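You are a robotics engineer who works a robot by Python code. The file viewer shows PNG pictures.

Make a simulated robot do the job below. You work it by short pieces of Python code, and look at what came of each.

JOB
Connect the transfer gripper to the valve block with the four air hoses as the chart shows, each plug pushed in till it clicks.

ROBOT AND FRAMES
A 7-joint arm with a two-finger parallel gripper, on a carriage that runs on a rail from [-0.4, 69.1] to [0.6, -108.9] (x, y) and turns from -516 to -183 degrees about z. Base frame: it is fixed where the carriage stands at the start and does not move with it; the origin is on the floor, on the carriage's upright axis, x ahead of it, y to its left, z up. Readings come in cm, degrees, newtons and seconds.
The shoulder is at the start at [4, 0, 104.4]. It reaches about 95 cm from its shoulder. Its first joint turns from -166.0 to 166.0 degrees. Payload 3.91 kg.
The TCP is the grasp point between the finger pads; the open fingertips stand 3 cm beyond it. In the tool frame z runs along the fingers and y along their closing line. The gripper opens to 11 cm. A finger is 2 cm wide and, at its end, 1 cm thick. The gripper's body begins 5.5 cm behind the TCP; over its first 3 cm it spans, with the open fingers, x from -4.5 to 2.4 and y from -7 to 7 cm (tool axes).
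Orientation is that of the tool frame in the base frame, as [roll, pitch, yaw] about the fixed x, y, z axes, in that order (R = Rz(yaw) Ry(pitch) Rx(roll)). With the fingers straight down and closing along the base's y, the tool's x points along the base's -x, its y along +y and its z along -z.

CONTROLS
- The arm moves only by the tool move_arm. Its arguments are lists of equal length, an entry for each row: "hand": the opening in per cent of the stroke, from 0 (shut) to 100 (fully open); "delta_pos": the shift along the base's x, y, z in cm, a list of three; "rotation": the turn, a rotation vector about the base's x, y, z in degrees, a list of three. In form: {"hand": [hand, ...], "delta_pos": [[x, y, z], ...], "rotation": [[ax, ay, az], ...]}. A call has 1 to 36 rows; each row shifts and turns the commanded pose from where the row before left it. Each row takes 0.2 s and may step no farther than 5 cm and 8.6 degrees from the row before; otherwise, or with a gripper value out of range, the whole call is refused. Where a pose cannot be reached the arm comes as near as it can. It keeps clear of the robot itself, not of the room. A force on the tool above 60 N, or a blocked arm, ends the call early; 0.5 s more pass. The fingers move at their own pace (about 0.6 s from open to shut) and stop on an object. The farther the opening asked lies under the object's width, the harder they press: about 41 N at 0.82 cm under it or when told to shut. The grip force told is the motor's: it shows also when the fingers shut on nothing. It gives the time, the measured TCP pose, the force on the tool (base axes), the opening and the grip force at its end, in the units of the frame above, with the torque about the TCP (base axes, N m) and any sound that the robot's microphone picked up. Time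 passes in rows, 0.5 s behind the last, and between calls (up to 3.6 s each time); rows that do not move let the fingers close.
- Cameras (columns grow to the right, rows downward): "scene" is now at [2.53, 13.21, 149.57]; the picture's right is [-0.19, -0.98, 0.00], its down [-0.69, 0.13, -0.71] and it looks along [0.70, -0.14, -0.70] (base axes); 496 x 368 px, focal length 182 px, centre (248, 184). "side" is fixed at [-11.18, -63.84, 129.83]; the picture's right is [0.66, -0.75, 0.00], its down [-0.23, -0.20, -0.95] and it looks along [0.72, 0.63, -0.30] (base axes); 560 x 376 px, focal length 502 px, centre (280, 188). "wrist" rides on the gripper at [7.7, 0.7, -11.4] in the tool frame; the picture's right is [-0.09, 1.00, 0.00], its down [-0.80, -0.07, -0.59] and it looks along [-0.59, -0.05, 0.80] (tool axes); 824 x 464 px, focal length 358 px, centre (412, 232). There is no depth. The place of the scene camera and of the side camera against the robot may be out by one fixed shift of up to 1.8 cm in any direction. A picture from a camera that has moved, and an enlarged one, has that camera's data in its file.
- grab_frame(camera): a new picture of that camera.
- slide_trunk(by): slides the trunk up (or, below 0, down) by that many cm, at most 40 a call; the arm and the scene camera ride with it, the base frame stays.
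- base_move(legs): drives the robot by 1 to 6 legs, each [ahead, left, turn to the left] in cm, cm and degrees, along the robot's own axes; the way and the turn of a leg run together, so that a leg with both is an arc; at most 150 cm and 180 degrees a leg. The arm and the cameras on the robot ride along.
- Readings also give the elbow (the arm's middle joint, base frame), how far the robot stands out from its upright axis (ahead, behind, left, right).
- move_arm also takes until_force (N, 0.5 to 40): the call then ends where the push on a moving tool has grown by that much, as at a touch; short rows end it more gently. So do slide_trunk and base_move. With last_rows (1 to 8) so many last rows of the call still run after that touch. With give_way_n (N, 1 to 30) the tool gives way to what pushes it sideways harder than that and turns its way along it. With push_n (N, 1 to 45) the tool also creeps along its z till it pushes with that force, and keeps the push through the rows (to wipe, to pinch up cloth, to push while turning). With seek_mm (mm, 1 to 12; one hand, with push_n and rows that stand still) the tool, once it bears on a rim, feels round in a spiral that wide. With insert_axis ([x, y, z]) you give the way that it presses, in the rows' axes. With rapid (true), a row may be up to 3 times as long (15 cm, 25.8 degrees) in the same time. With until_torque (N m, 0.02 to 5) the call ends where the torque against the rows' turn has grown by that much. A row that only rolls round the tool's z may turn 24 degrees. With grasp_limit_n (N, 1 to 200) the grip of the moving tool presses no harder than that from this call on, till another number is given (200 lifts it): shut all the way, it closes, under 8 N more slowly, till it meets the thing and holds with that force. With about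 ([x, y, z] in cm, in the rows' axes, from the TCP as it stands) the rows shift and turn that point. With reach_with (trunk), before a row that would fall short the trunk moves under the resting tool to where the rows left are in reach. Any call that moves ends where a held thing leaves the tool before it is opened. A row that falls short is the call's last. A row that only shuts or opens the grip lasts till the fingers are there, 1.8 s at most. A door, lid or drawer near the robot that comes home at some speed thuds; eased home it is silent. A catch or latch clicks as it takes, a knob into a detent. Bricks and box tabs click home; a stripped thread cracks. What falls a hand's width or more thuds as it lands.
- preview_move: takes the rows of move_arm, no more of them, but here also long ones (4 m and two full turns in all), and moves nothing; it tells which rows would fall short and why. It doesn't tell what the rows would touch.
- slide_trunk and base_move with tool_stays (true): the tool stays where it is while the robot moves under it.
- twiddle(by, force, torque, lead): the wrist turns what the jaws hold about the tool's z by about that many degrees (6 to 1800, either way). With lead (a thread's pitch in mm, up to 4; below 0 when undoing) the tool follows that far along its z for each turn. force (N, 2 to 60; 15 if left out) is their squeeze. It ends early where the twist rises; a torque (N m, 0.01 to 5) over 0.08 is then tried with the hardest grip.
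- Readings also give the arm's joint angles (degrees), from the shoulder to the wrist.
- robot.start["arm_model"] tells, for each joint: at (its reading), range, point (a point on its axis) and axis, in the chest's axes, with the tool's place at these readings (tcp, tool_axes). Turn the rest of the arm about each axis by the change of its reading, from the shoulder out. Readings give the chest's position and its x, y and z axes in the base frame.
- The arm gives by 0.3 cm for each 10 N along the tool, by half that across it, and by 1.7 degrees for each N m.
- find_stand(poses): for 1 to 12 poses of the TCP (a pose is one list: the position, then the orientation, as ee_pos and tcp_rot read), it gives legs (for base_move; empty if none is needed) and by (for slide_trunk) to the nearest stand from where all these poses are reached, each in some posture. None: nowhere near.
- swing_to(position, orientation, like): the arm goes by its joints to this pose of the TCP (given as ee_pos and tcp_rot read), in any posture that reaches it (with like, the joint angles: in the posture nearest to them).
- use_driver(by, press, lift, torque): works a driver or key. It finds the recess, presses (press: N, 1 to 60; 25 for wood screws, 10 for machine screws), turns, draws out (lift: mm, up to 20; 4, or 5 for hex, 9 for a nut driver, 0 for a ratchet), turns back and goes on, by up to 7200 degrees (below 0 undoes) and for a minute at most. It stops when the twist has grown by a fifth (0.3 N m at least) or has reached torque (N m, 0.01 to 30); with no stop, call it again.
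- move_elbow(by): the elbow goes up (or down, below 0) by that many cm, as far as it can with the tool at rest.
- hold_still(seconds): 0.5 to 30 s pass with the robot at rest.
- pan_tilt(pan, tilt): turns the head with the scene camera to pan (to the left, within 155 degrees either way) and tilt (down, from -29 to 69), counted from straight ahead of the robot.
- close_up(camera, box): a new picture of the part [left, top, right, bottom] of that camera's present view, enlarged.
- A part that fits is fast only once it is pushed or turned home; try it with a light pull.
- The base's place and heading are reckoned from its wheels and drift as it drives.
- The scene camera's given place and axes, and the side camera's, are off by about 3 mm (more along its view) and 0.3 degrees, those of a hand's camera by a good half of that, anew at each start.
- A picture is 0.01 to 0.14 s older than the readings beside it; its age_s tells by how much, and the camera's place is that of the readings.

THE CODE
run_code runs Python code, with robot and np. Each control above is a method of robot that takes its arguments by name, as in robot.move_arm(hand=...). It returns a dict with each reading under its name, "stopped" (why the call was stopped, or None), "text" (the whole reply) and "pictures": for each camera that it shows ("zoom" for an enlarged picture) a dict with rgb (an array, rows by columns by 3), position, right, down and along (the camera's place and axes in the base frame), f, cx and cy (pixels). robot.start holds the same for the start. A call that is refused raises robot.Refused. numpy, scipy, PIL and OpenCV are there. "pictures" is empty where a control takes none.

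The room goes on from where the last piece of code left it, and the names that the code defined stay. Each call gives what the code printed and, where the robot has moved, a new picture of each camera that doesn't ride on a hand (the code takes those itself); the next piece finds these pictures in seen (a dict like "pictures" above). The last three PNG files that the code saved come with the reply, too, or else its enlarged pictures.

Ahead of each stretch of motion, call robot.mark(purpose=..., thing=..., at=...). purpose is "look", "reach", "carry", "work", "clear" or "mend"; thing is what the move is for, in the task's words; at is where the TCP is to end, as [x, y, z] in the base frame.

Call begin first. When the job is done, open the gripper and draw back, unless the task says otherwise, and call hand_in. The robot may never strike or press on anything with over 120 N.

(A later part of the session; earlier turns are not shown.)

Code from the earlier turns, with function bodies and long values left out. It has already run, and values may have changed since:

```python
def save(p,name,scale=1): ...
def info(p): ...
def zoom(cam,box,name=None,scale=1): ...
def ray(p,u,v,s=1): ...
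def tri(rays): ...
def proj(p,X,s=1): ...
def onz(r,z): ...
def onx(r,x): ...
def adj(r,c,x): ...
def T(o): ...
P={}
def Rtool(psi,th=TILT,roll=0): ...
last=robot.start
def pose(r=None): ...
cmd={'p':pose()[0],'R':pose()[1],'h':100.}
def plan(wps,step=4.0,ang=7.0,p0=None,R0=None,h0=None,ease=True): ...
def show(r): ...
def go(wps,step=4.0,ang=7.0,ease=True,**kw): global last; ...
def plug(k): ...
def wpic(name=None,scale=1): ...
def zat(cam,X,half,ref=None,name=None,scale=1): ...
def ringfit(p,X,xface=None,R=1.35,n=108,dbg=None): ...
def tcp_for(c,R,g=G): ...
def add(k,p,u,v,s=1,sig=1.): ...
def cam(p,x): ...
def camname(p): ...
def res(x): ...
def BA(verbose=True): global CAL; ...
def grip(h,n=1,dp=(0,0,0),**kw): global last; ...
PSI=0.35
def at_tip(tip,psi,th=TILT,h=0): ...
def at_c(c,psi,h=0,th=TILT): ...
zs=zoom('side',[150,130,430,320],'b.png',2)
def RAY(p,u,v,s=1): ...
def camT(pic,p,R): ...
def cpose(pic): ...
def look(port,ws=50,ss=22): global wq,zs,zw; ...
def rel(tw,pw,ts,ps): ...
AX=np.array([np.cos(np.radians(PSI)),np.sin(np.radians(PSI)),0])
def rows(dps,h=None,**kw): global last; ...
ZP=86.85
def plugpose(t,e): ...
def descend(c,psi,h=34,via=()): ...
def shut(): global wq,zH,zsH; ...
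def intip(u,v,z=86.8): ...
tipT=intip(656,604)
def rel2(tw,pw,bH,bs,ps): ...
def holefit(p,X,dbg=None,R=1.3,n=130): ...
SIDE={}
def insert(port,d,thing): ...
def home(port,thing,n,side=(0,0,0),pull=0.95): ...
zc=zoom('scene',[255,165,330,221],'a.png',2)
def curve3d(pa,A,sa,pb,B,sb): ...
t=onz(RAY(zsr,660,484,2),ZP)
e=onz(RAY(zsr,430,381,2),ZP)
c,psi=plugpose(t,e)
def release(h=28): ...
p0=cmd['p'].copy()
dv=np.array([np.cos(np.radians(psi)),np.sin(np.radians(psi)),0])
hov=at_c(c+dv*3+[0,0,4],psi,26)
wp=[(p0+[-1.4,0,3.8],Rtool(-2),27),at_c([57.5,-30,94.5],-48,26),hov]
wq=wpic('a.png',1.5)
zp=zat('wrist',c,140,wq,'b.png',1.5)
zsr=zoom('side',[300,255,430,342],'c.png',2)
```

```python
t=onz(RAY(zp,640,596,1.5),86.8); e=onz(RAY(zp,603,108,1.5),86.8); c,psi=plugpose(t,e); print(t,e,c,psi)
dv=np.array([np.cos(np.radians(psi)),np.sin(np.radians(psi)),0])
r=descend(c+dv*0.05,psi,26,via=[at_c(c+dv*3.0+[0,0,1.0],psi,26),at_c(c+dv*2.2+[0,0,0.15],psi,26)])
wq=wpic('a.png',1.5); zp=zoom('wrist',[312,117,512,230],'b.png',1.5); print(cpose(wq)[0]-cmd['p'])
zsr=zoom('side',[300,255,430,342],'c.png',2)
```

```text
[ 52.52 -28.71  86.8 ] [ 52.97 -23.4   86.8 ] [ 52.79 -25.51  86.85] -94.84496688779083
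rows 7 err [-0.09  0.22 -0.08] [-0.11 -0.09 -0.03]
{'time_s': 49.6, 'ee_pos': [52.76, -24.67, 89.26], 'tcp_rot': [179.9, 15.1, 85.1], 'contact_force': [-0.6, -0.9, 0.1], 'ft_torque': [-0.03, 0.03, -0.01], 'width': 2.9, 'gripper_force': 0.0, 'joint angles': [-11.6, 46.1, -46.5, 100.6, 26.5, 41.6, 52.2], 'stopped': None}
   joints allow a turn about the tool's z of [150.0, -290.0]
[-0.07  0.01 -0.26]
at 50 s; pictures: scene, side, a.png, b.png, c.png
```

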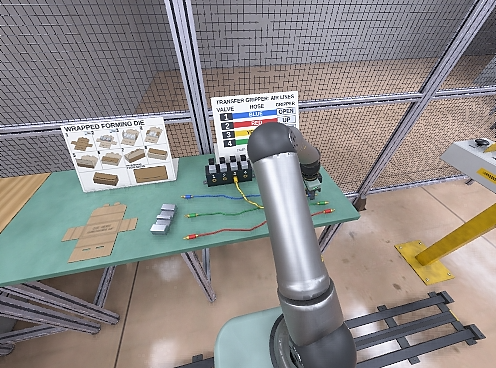

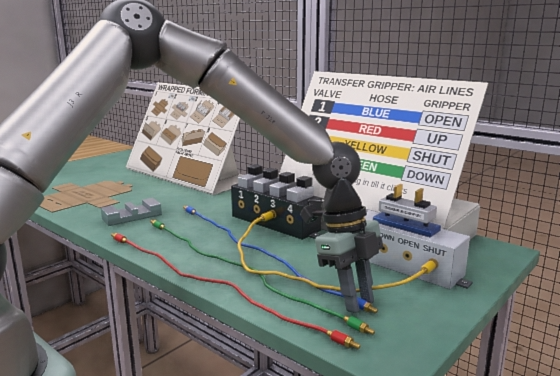

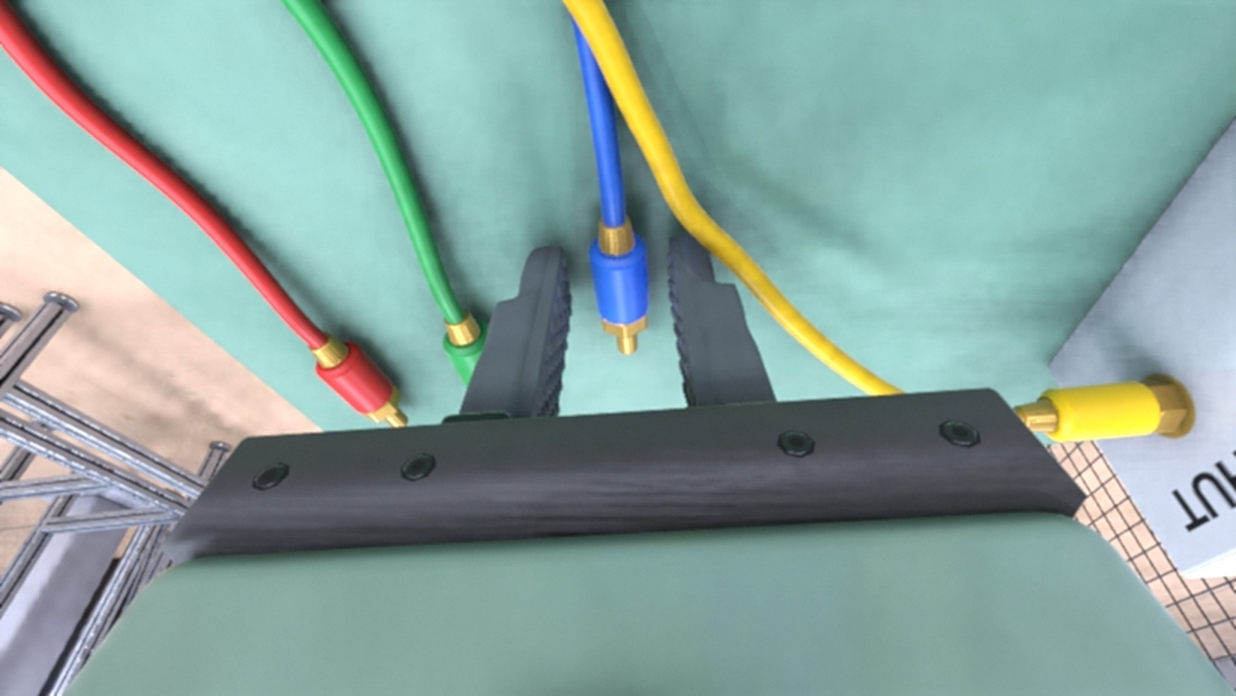

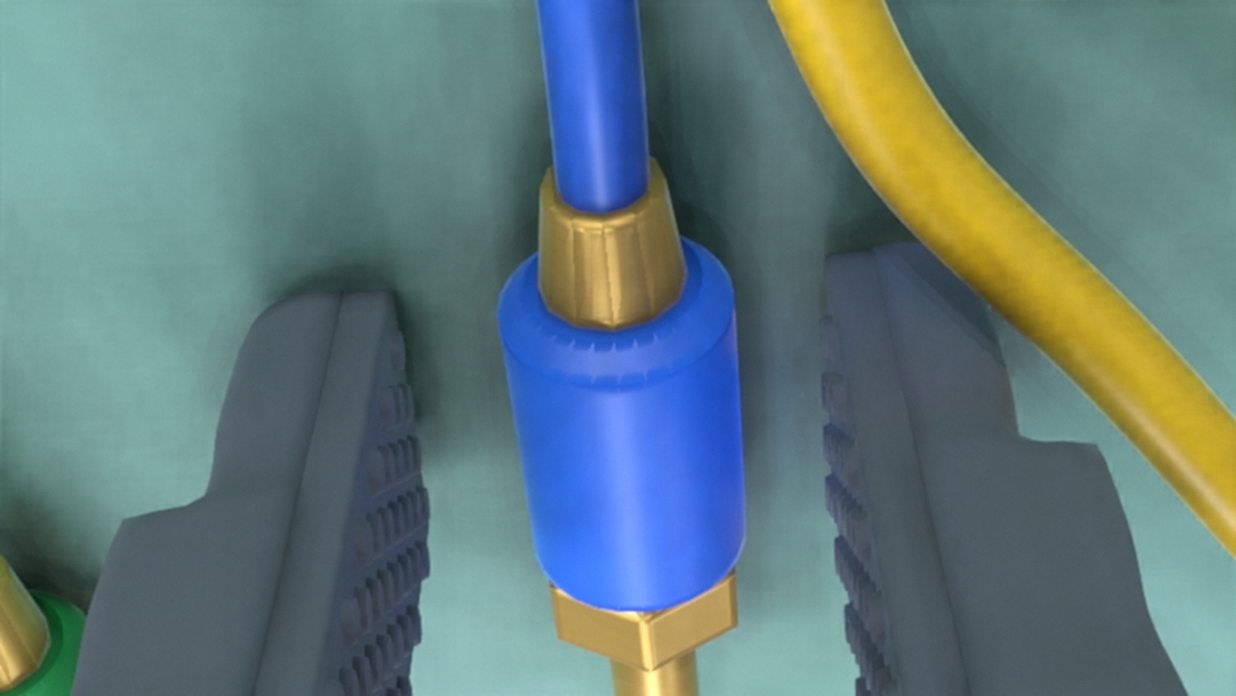

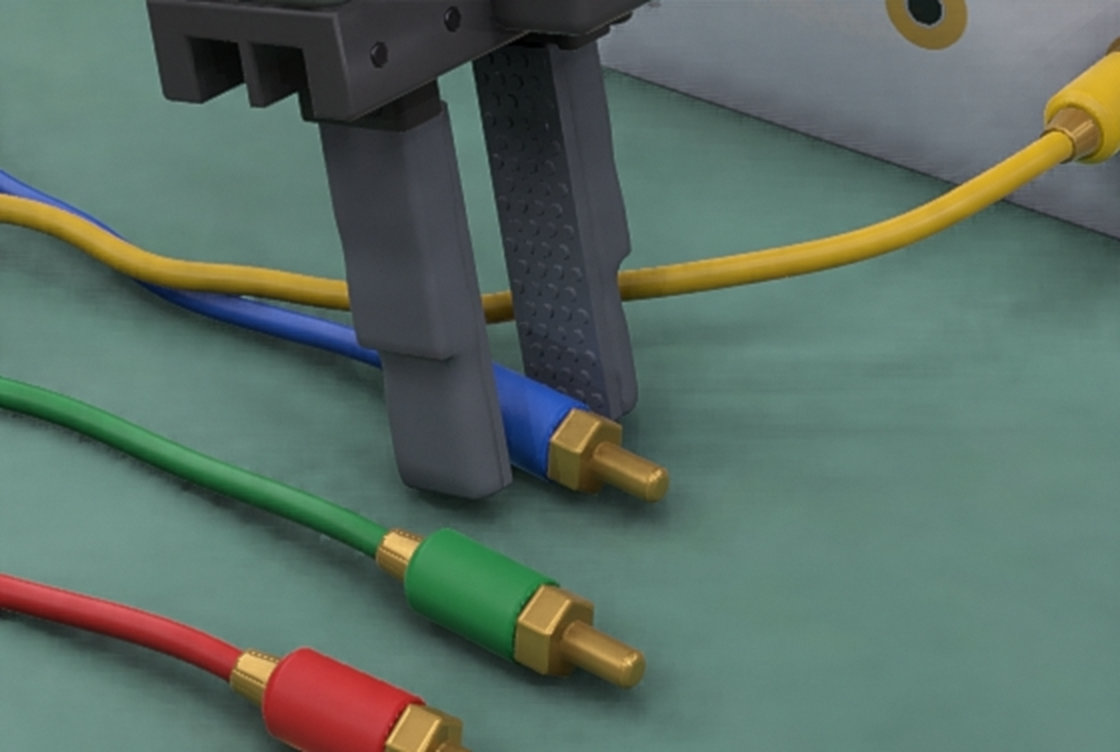

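```python
shut()
robot.mark(purpose='carry',thing='blue hose, right plug to OPEN',at=at_tip(P['OPEN']+[-0.8,0,0],PSI)[0].tolist())
if 1.3<last['width']<1.6:
    r=go([at_c([52.2,-28.8,88.3],-90),at_c([50.8,-30.3,91.5],-55),at_c([52.5,-28.8,93.8],-22)],step=2,ang=6.5)
    zs2=zoom('side',[180,170,470,365],'b.png',2)
    wq=wpic('c.png',1.5)
```

```text
{'time_s': 50.1, 'ee_pos': [52.76, -24.67, 89.26], 'tcp_rot': [179.9, 15.1, 85.1], 'contact_force': [-0.8, -0.2, -0.2], 'ft_torque': [-0.02, -0.01, 0.0], 'width': 1.44, 'gripper_force': 41.3, 'joint angles': [-11.6, 46.1, -46.5, 100.6, 26.5, 41.6, 52.2], 'stopped': None}
   mean force [0.43, -0.11, 0.15]
   joints allow a turn about the tool's z of [150.0, -290.0]
cpose [ 52.77 -24.87  89.08] cmd [ 52.85 -24.89  89.34]
rows 13 err [ 0.12  0.14 -0.11] [ 0.05 -0.13 -0.07]
{'time_s': 53.2, 'ee_pos': [52.0, -28.41, 96.2], 'tcp_rot': [179.9, 15.1, 157.9], 'contact_force': [0.0, 0.7, -0.9], 'ft_torque': [-0.02, 0.0, -0.01], 'width': 1.44, 'gripper_force': 41.3, 'joint angles': [16.6, 28.2, -19.3, 103.6, 20.2, 36.1, -25.4], 'stopped': None}
   joints allow a turn about the tool's z of [230.0, -210.0]
at 53 s; pictures: scene, side, a.png, b.png, c.png
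```

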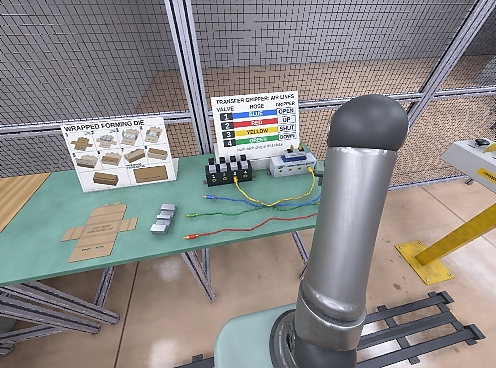

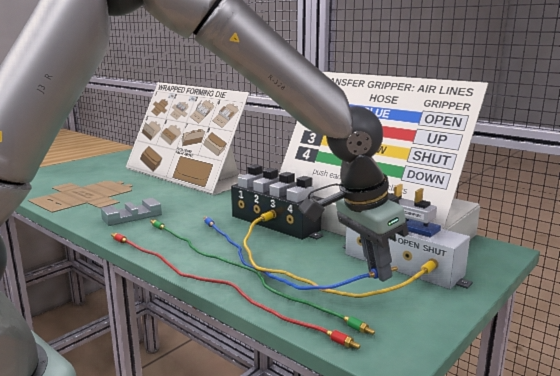

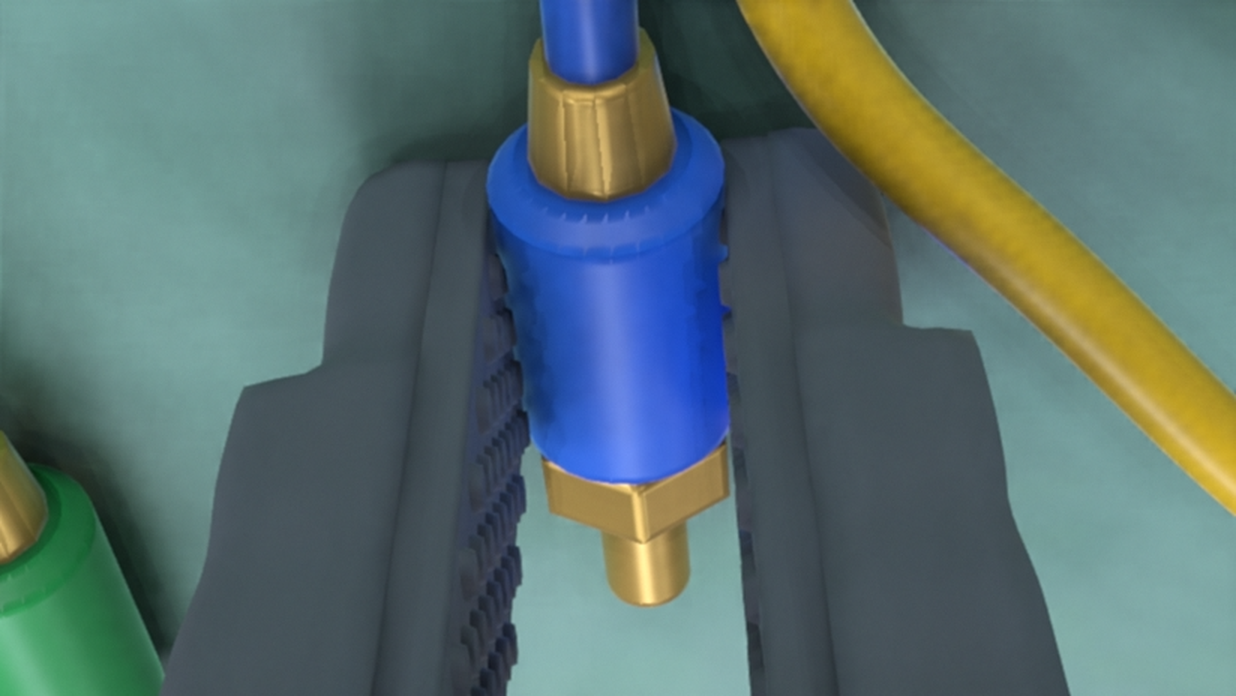

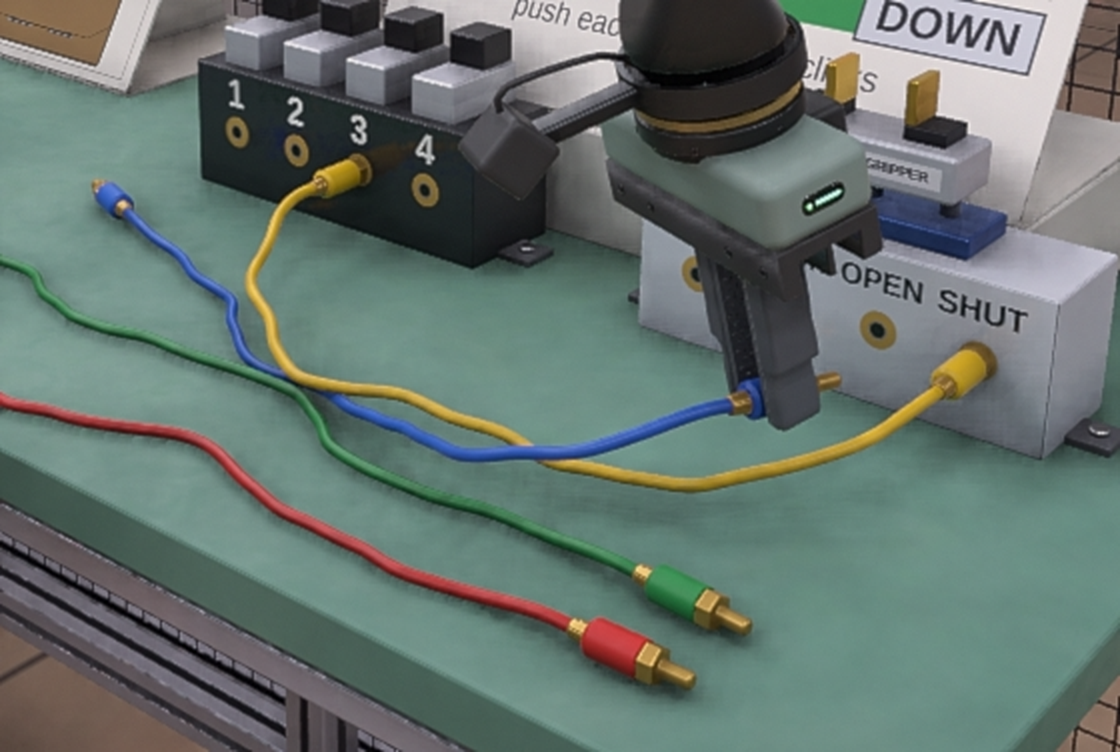

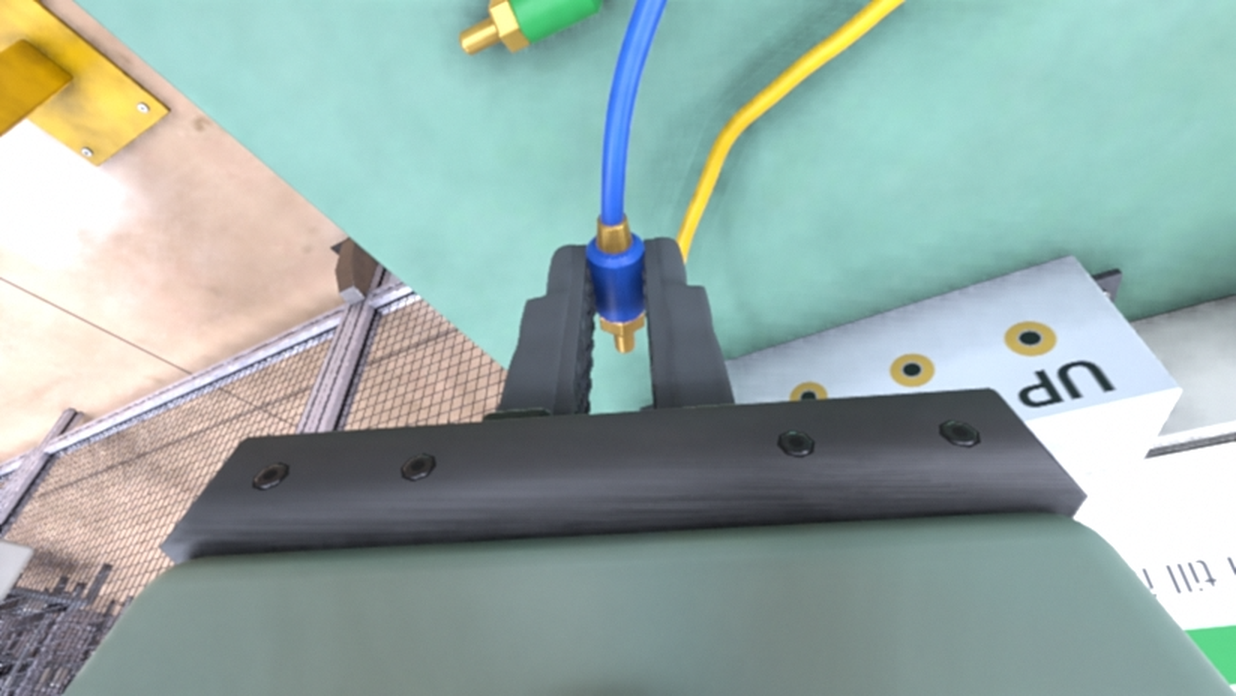

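```python
tipT=intip(648,578); print(tipT)
p_,R_=cpose(wq)
zsH=zat('side',p_+R_.apply([0,0,2.6]),30,None,'a.png',2); zH2=zoom('wrist',[312,137,512,250],'b.png',1.5)
print(proj(cam(zsH,CAL),p_+R_.apply(tipT),2))
```

```text
[-2.99 -0.    3.17]
[877.37 324.19]
at 53 s; pictures: a.png, b.png
```

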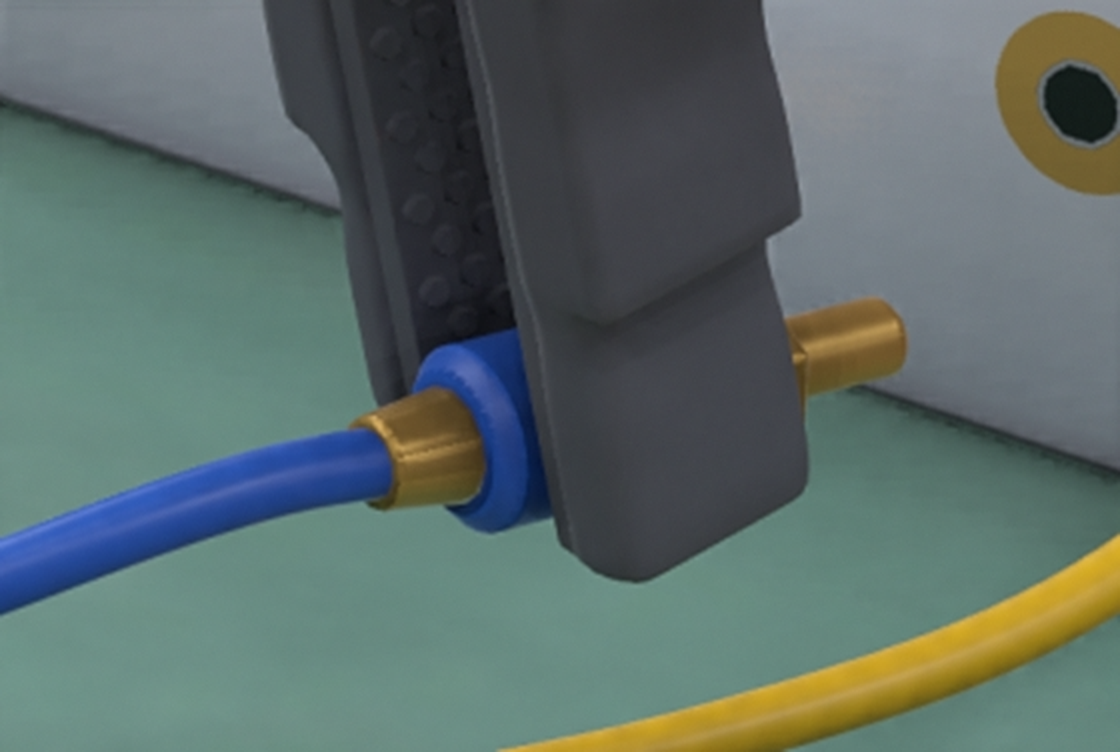

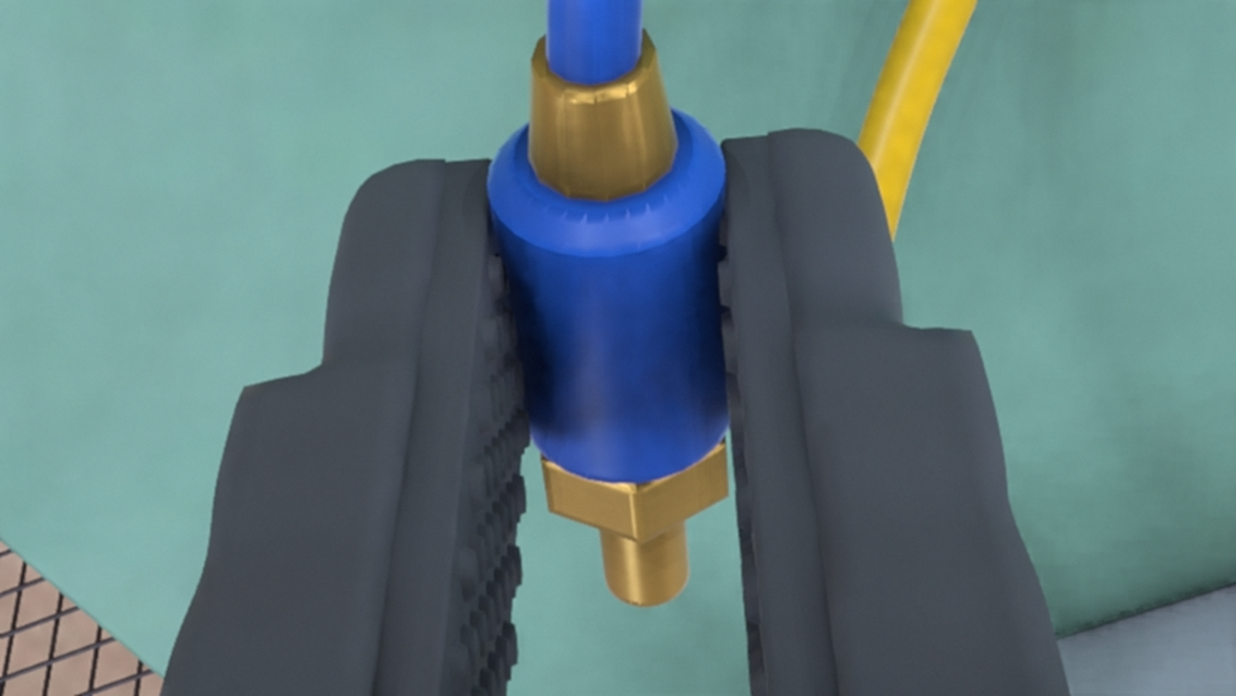

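```python
def inhand(tw,bw,ts,bs):
    global tipT,btT,bW
    p_,R_=cpose(zH2)
    t,e1=tri([RAY(zH2,*tw,1.5),RAY(zsH,*ts,2)]); b,e2=tri([RAY(zH2,*bw,1.5),RAY(zsH,*bs,2)])
    tT=R_.inv().apply(t-p_); btT=R_.inv().apply(t-b); bW=bw
    print('tipT',tT,e1,'barb->tip',t-b,np.linalg.norm(t-b),e2,'pitch',np.degrees(np.arcsin((t-b)[2]/np.linalg.norm(t-b))),'yawT',np.degrees(btT[1]/5.4))
    tipT=(tipT+tT)/2
inhand((647,578),(594,58),(894,333),(373,463))
pre=at_tip(P['OPEN']+[-0.8,0,0.12],PSI)
r=go([at_c([58.5,-26,92.6],-3),at_tip(P['OPEN']+[-2.4,0,0.4],PSI),pre],step=2,ang=6.5)
look('OPEN')
zs2=zoom('side',[180,170,470,365],'c.png',2)
```

```text
tipT [-3.11 -0.02  3.33] [0.01 0.01] barb->tip [ 4.93 -2.09 -0.01] 5.3574577759187285 [0.03 0.03] pitch -0.1513924117999571 yawT -0.7650601085664152
rows 8 err [0.06 0.01 0.02] [-0.19 -0.2  -0.2 ]
{'time_s': 55.3, 'ee_pos': [63.56, -25.48, 92.5], 'tcp_rot': [-179.8, 15.2, -179.8], 'contact_force': [0.0, -0.4, -0.4], 'ft_torque': [-0.03, -0.02, -0.02], 'width': 1.44, 'gripper_force': 40.9, 'joint angles': [18.7, 42.7, -9.8, 83.1, 19.4, 42.4, -38.4], 'stopped': None}
   joints allow a turn about the tool's z of [240.0, -180.0]
tip by pose [ 67.45 -25.43  90.04] port [ 68.09 -25.48  90.01]
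wrist: tip [616.01 316.42] port [615.2  381.98]
side: tip [564.29 401.41] port [587.24 390.06]
at 55 s; pictures: scene, side, a.png, b.png, c.png
```

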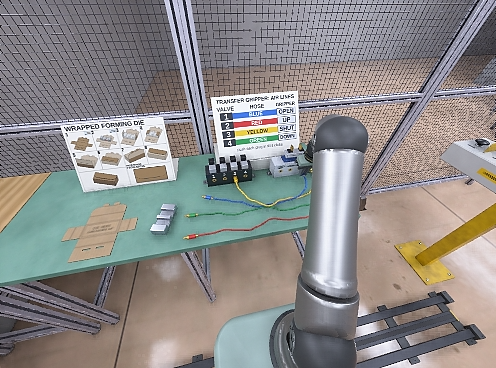

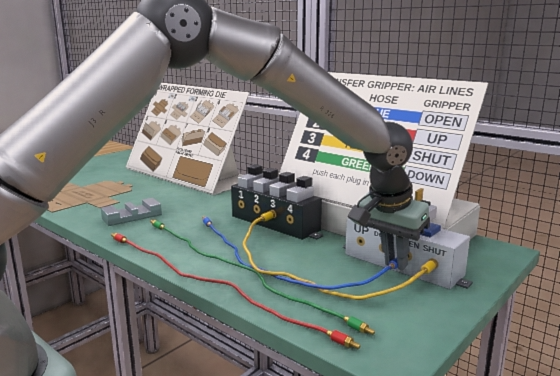

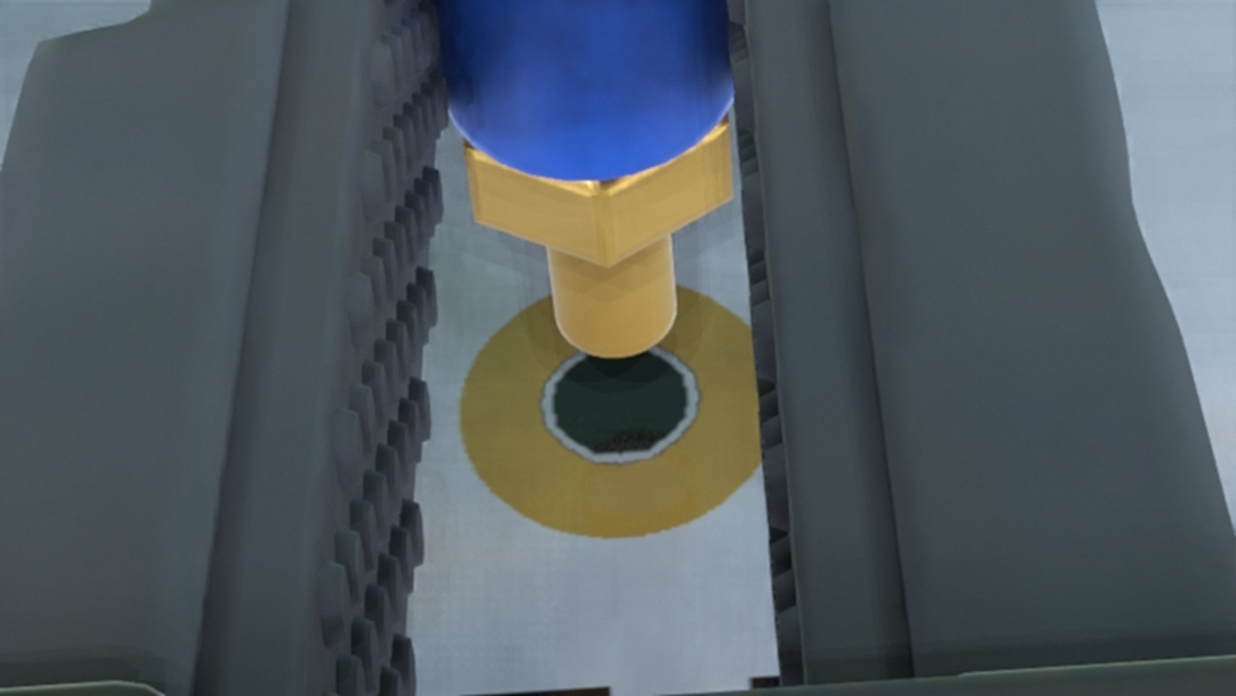

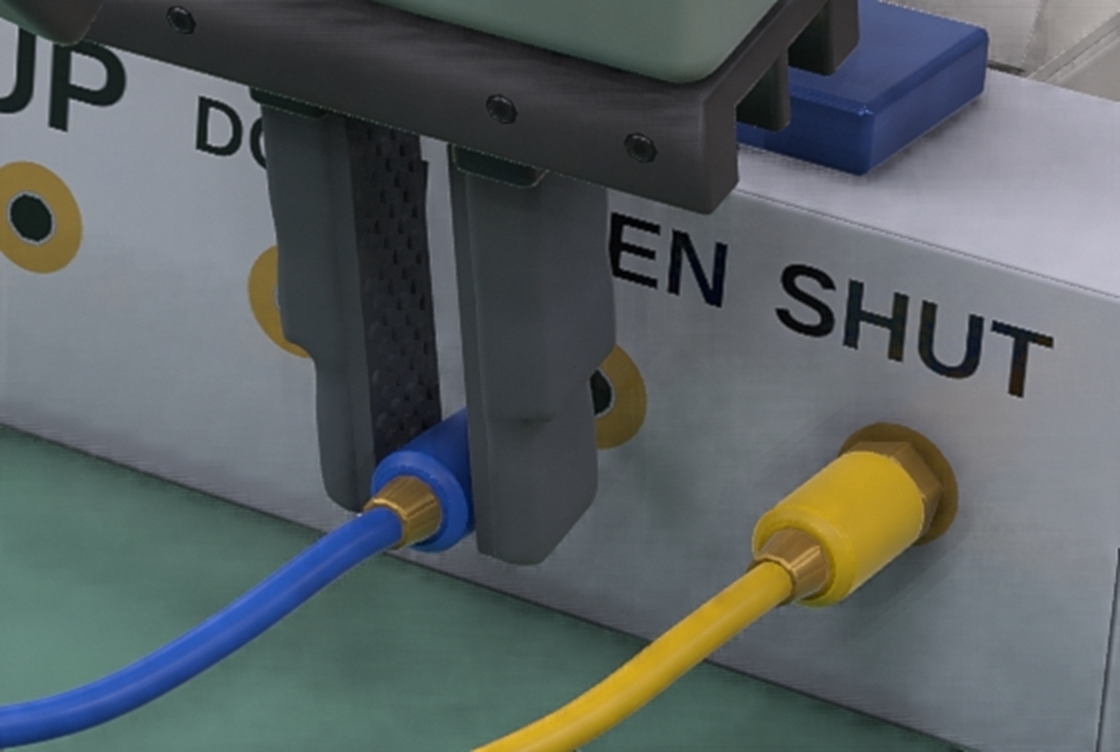

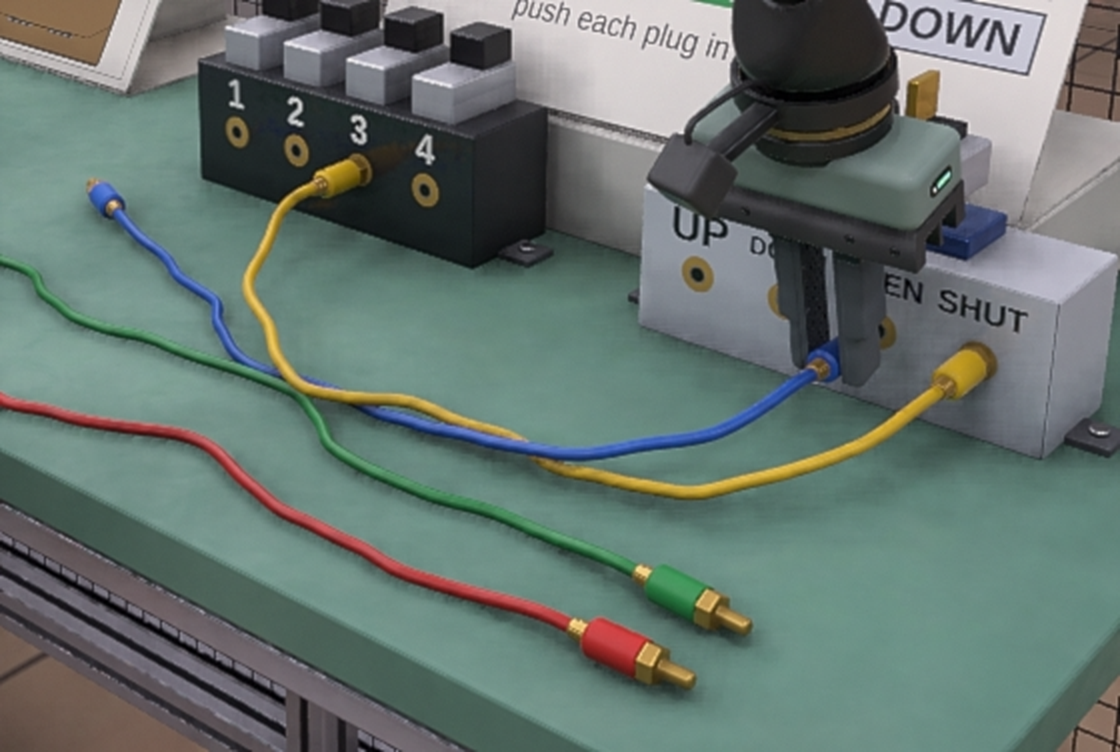

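```python
def rel3(port,tw,pw,bs=None,ts=None):
    p_,R_=cpose(zw)
    po,e2=tri([RAY(zw,*pw,1.5),SIDE[port]])
    o,d=RAY(zw,*tw,1.5); print('port',po,e2)
    if bs is not None:
        pH,RH=cpose(zH2); ob_,db=RAY(zH2,*bW,1.5); ob_=p_+R_.apply(RH.inv().apply(ob_-pH)); db=R_.apply(RH.inv().apply(db))
        b,e1=tri([(ob_,db),RAY(zs,*bs,2)]); t=b+R_.apply(btT); t=o+d*((t-o)@d); print('by barb',t,e1,'port-tip',po-t)
    if ts is not None:
        t,e1=tri([(o,d),RAY(zs,*ts,2)]); print('by tip',t,e1,'port-tip',po-t)
    t=p_+R_.apply(tipT); t=o+d*((t-o)@d); po2=onx(RAY(zw,*pw,1.5),P[port][0]); print('by grasp',t,'port-tip',po-t,po2-t)
rel3('OPEN',(617,322),(621,402),bs=(386,524))
print('seated yellow barb',onx(RAY(zs,774,578,2),P['SHUT'][0]-4.0),P['SHUT'])
```

```text
port [ 68.25 -25.44  89.98] [0.06 0.06]
by barb [ 67.58 -25.43  89.98] [0.05 0.05] port-tip [ 0.67 -0.01  0.01]
by grasp [ 67.47 -25.43  90.07] port-tip [ 0.78 -0.01 -0.08] [ 0.62 -0.02  0.1 ]
seated yellow barb [ 64.16 -30.47  90.02] [ 68.16 -30.45  89.99]
at 55 s; pictures: none, as the robot has not moved
```

```python
def depth(port):
    p_,R_=cpose(wpic()); return (p_+R_.apply(tipT))[0]-P[port][0]
def home(port,thing,n,side=(0,0,0)):
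    r=rows([AX*0.2+np.array(side)]+[AX*0.2]*(n-1),until_force=24)
    print('tip depth',depth(port))
    if 'snap' not in r['text'] or r['stopped']: look(port); return False
    back=-r['contact_force'][0]*0.040+0.3
    robot.mark(purpose='work',thing=thing+': light pull check',at=(cmd['p']-AX*back).tolist())
    r=rows([-AX*back/4]*4)
    look(port); return True
def insert(port,d,thing):
    gap=d[0]; x0=cpose(zw)[0][0]
    robot.mark(purpose='work',thing=thing,at=(cmd['p']+AX*(gap+1.4)+[0,d[1],d[2]]).tolist())
    n=int(np.ceil((gap+0.8-0.2)/0.28))
    r=rows([AX*0.2+[0,d[1],d[2]]]+[AX*(gap+0.8-0.2)/n]*n,until_force=11)
    dep=cpose(wpic())[0][0]-x0-gap; print('depth',dep)
    if r['stopped'] or dep<0.25: look(port); return False
    f=np.array(r['contact_force']); side=np.clip(np.array([0,f[1],f[2]])*0.025,-.1,.1)
    return home(port,thing,7,side)
print(insert('OPEN',np.array([0.68,-0.01,0.05]),'blue hose, right plug into OPEN'))
zs2=zoom('side',[140,170,430,365],'c.png',2)
```

```text
{'time_s': 56.9, 'ee_pos': [65.0, -25.47, 92.54], 'tcp_rot': [-179.8, 14.9, -179.8], 'contact_force': [-2.1, -0.3, -0.3], 'ft_torque': [0.0, 0.06, -0.04], 'width': 1.44, 'gripper_force': 40.9, 'joint angles': [18.2, 44.5, -10.1, 79.6, 19.0, 44.2, -37.0], 'stopped': None}
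   joints allow a turn about the tool's z of [230.0, -180.0]
depth 0.6122001578344222
{'time_s': 58.5, 'ee_pos': [65.72, -25.44, 92.56], 'tcp_rot': [-179.8, 14.3, -179.8], 'contact_force': [-15.5, 0.9, 0.9], 'ft_torque': [-0.06, 0.26, -0.04], 'width': 1.44, 'gripper_force': 41.7, 'joint angles': [17.8, 45.9, -10.4, 76.8, 18.5, 46.0, -36.0], 'stopped': None}
   joints allow a turn about the tool's z of [230.0, -180.0]
   heard snap
tip depth 1.4394907879362648
{'time_s': 59.5, 'ee_pos': [65.62, -25.41, 92.5], 'tcp_rot': [-179.6, 15.4, -180.0], 'contact_force': [8.5, -4.1, -1.6], 'ft_torque': [-0.11, -0.13, -0.17], 'width': 1.44, 'gripper_force': 41.3, 'joint angles': [18.0, 45.0, -10.1, 78.6, 19.0, 43.9, -36.6], 'stopped': None}
   joints allow a turn about the tool's z of [230.0, -180.0]
tip by pose [ 69.4  -25.46  90.06] port [ 68.09 -25.48  90.01]
wrist: tip [624.97 422.3 ] port [603.5  266.01]
side: tip [591.02 383.35] port [551.44 413.86]
True
at 60 s; pictures: scene, side, a.png, b.png, c.png
```

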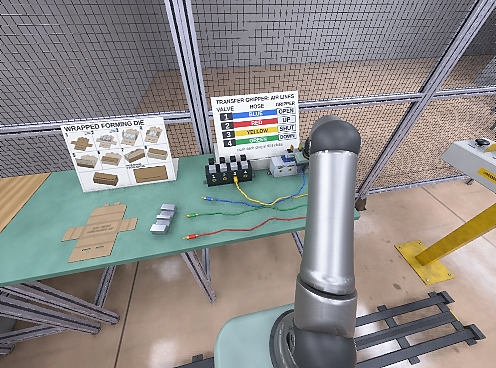

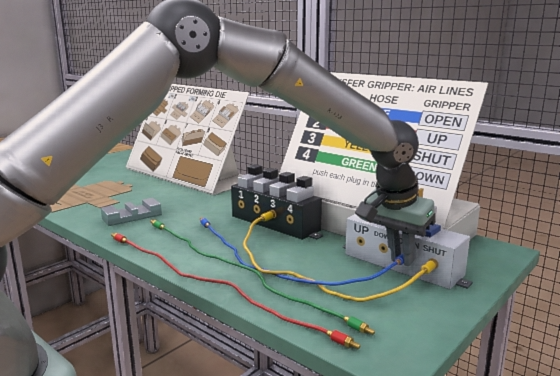

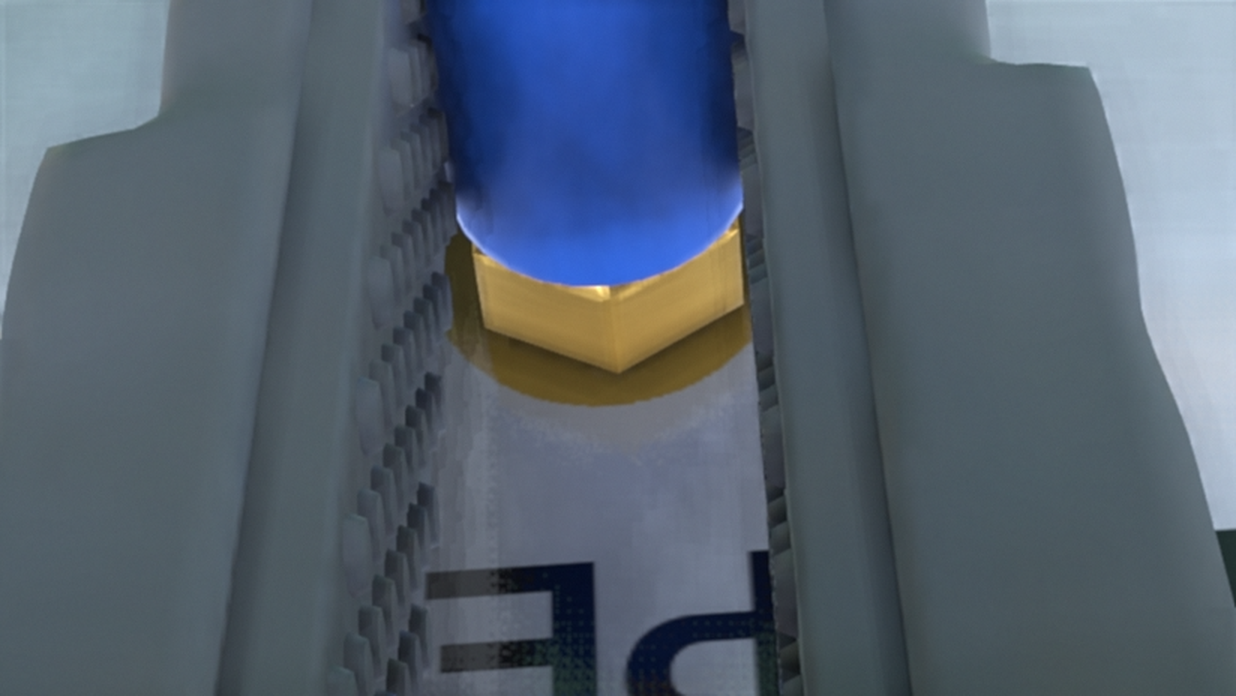

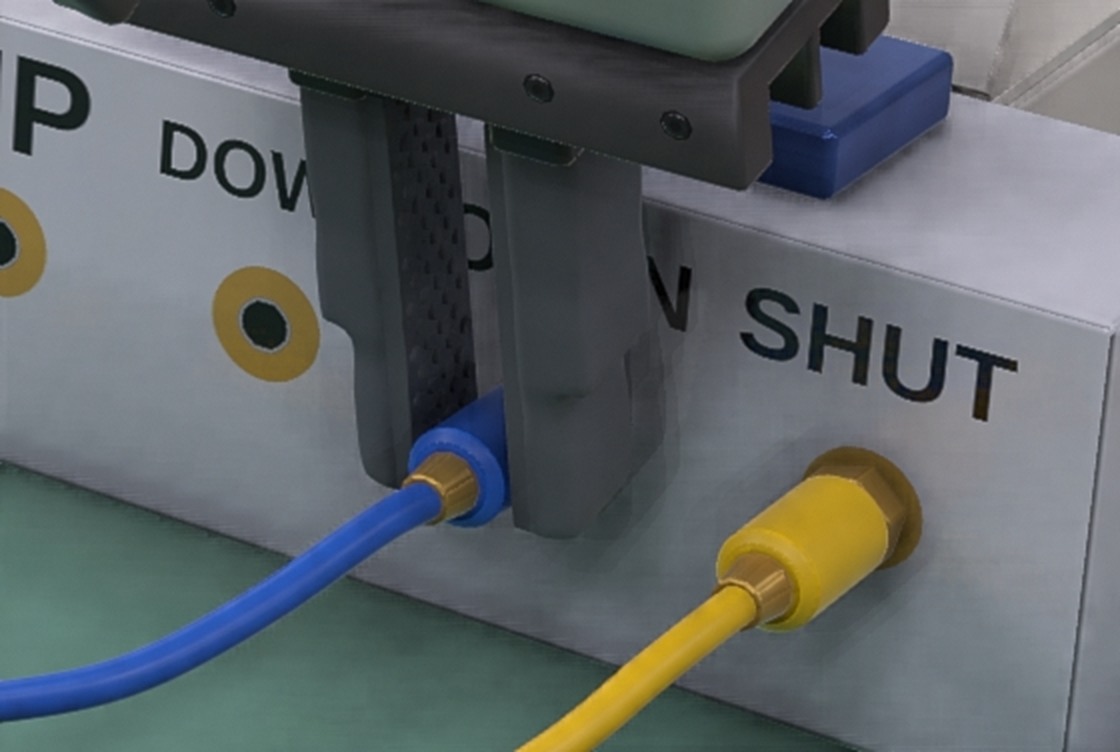

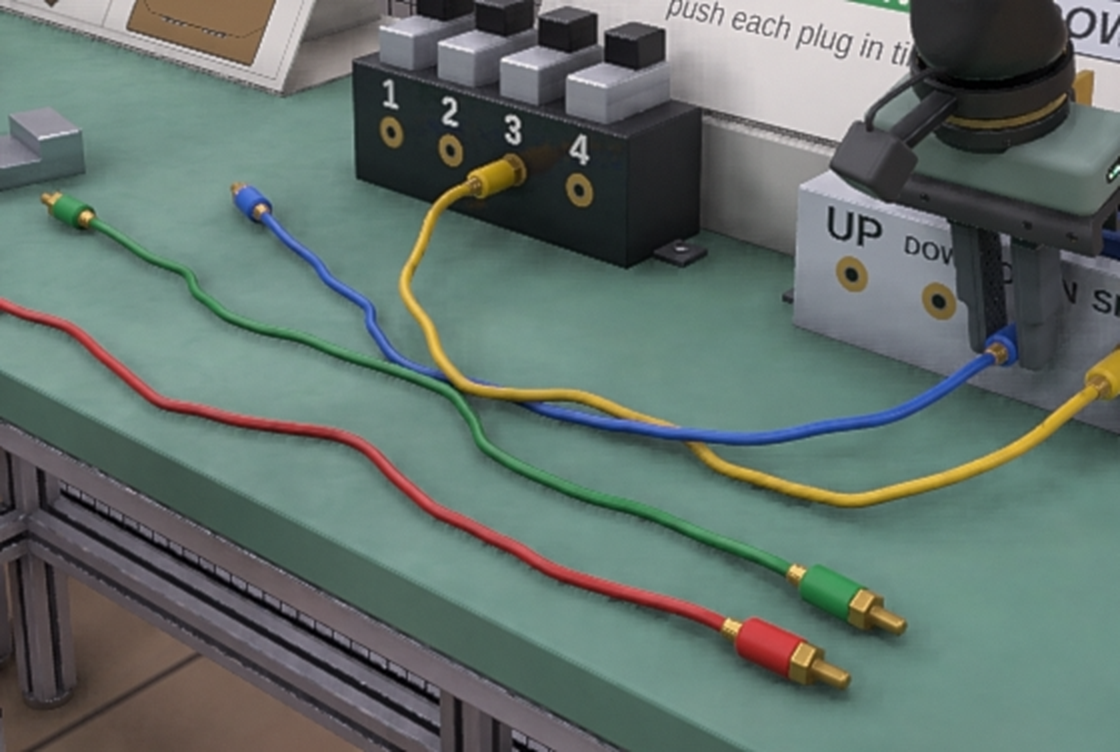

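```python
zc=zoom('scene',[185,172,245,217],'a.png',2)
zsr=zoom('side',[180,200,250,247],'b.png',2)
```

```text
at 60 s; pictures: a.png, b.png
```

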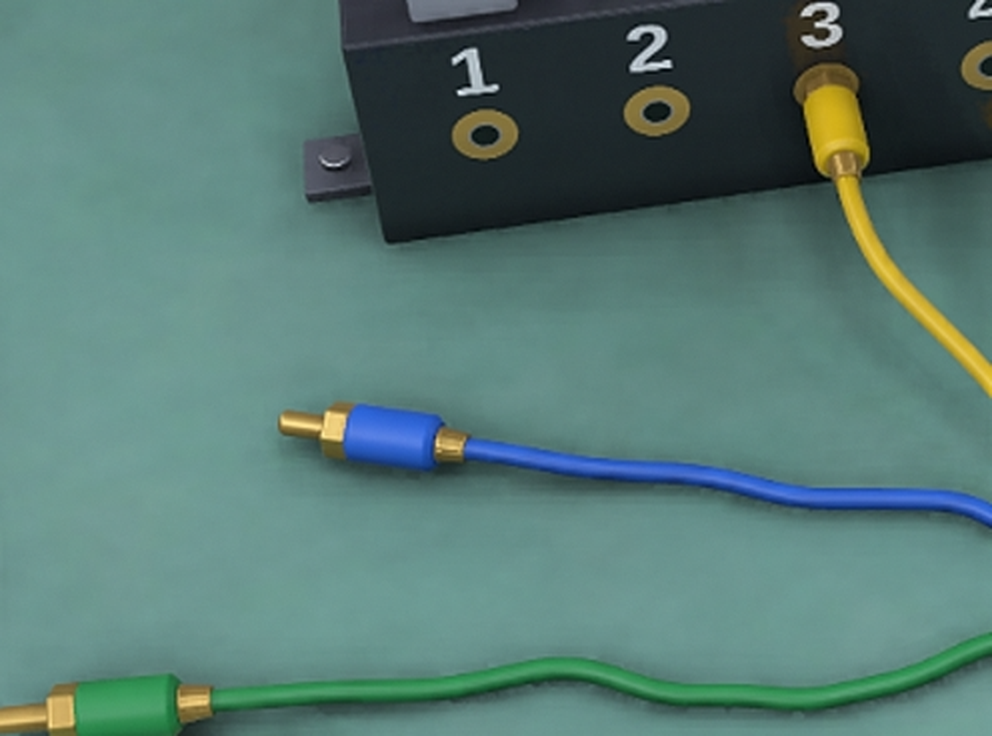

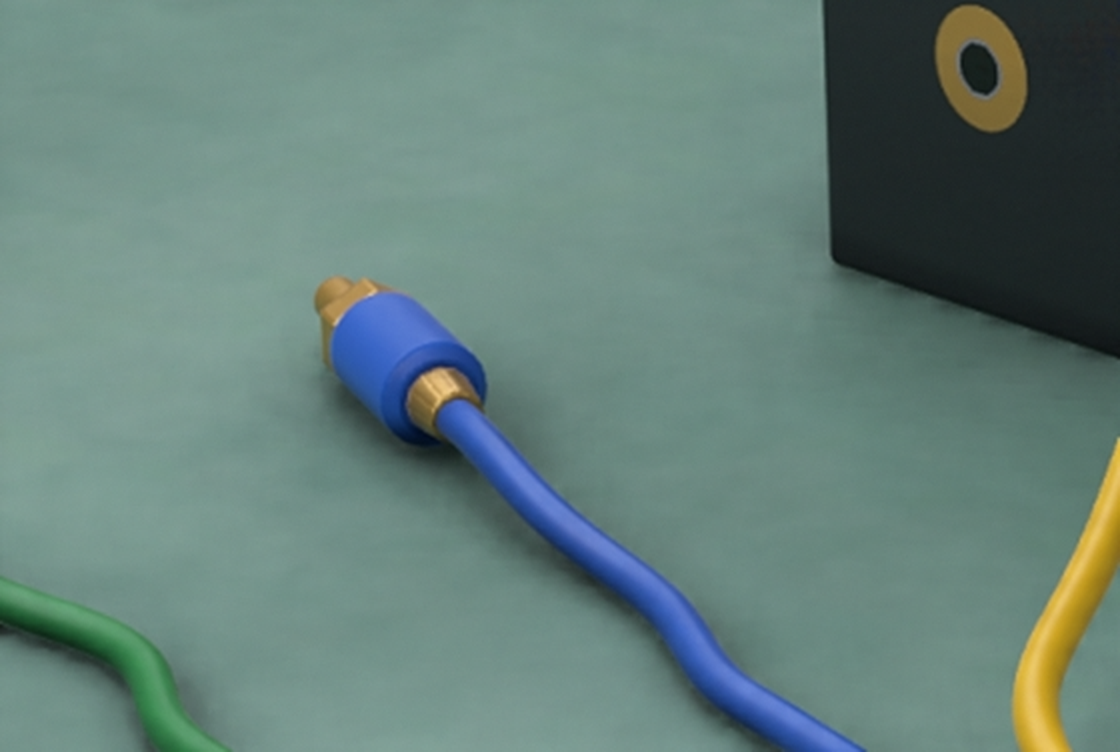

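```python
t,e1=tri([RAY(zc,279,421,2),RAY(zsr,333,296,2)]); e,e2=tri([RAY(zc,467,448,2),RAY(zsr,458,413,2)]); print(t,e1,e,e2)
c,psi=plugpose(t,e); print(c,psi)
r=release(); p0=cmd['p'].copy(); print(p0,cpose(wpic())[0])
hov=at_c(c+[0,-0.4,4.5],psi,33)
wp=[(p0+[-1.6,0.2,4],Rtool(PSI+2),29),([58.5,-4,99.5],Rtool(36),32),at_c(c+[-0.3,-4,7.5],psi-6,33),hov]
print(robot.preview_move(**plan(wp))['text'])
robot.mark(purpose='reach',thing='blue hose, left plug',at=at_c(c,psi)[0].tolist())
r=go(wp)
def hoverlook(c,t,e,half=110):
    global wq,zp
    wq=wpic('a.png',1.5); zp=zat('wrist',c,half,wq,'b.png',1.5)
    print(proj(cam(zp,CAL),t,1.5),proj(cam(zp,CAL),e,1.5),cpose(wq)[0]-cmd['p'])
hoverlook(c,t,e)
```

```text
[60.88 24.04 86.77] [0.01 0.01] [58.84 18.96 86.86] [0.04 0.04]
[59.66 20.99 86.85] 68.18919917034637
{'time_s': 60.2, 'ee_pos': [65.44, -25.25, 92.44], 'tcp_rot': [-179.6, 15.1, -179.5], 'contact_force': [0.3, -0.2, -0.3], 'ft_torque': [0.01, 0.01, -0.01], 'width': 3.04, 'gripper_force': 0.1, 'joint angles': [18.0, 45.2, -10.0, 78.3, 18.8, 44.4, -36.7], 'stopped': None}
   joints allow a turn about the tool's z of [230.0, -180.0]
[ 65.76 -25.5   92.53] [ 65.7  -25.29  92.39]
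every row is in reach
rows 16 err [ 0.12 -0.04 -0.35] [-0.31  0.02 -0.11]
{'time_s': 63.8, 'ee_pos': [59.53, 19.92, 93.51], 'tcp_rot': [-179.9, 14.7, -111.9], 'contact_force': [0.8, 0.0, 0.3], 'ft_torque': [-0.01, 0.01, -0.01], 'width': 3.52, 'gripper_force': 0.0, 'joint angles': [-7.8, 36.0, 11.2, 93.2, 7.4, 42.2, -56.9], 'stopped': None}
   joints allow a turn about the tool's z of [260.0, -160.0]
[640.72 603.2 ] [595.14 127.72] [ 0.13 -0.02 -0.11]
at 64 s; pictures: scene, side, a.png, b.png
```

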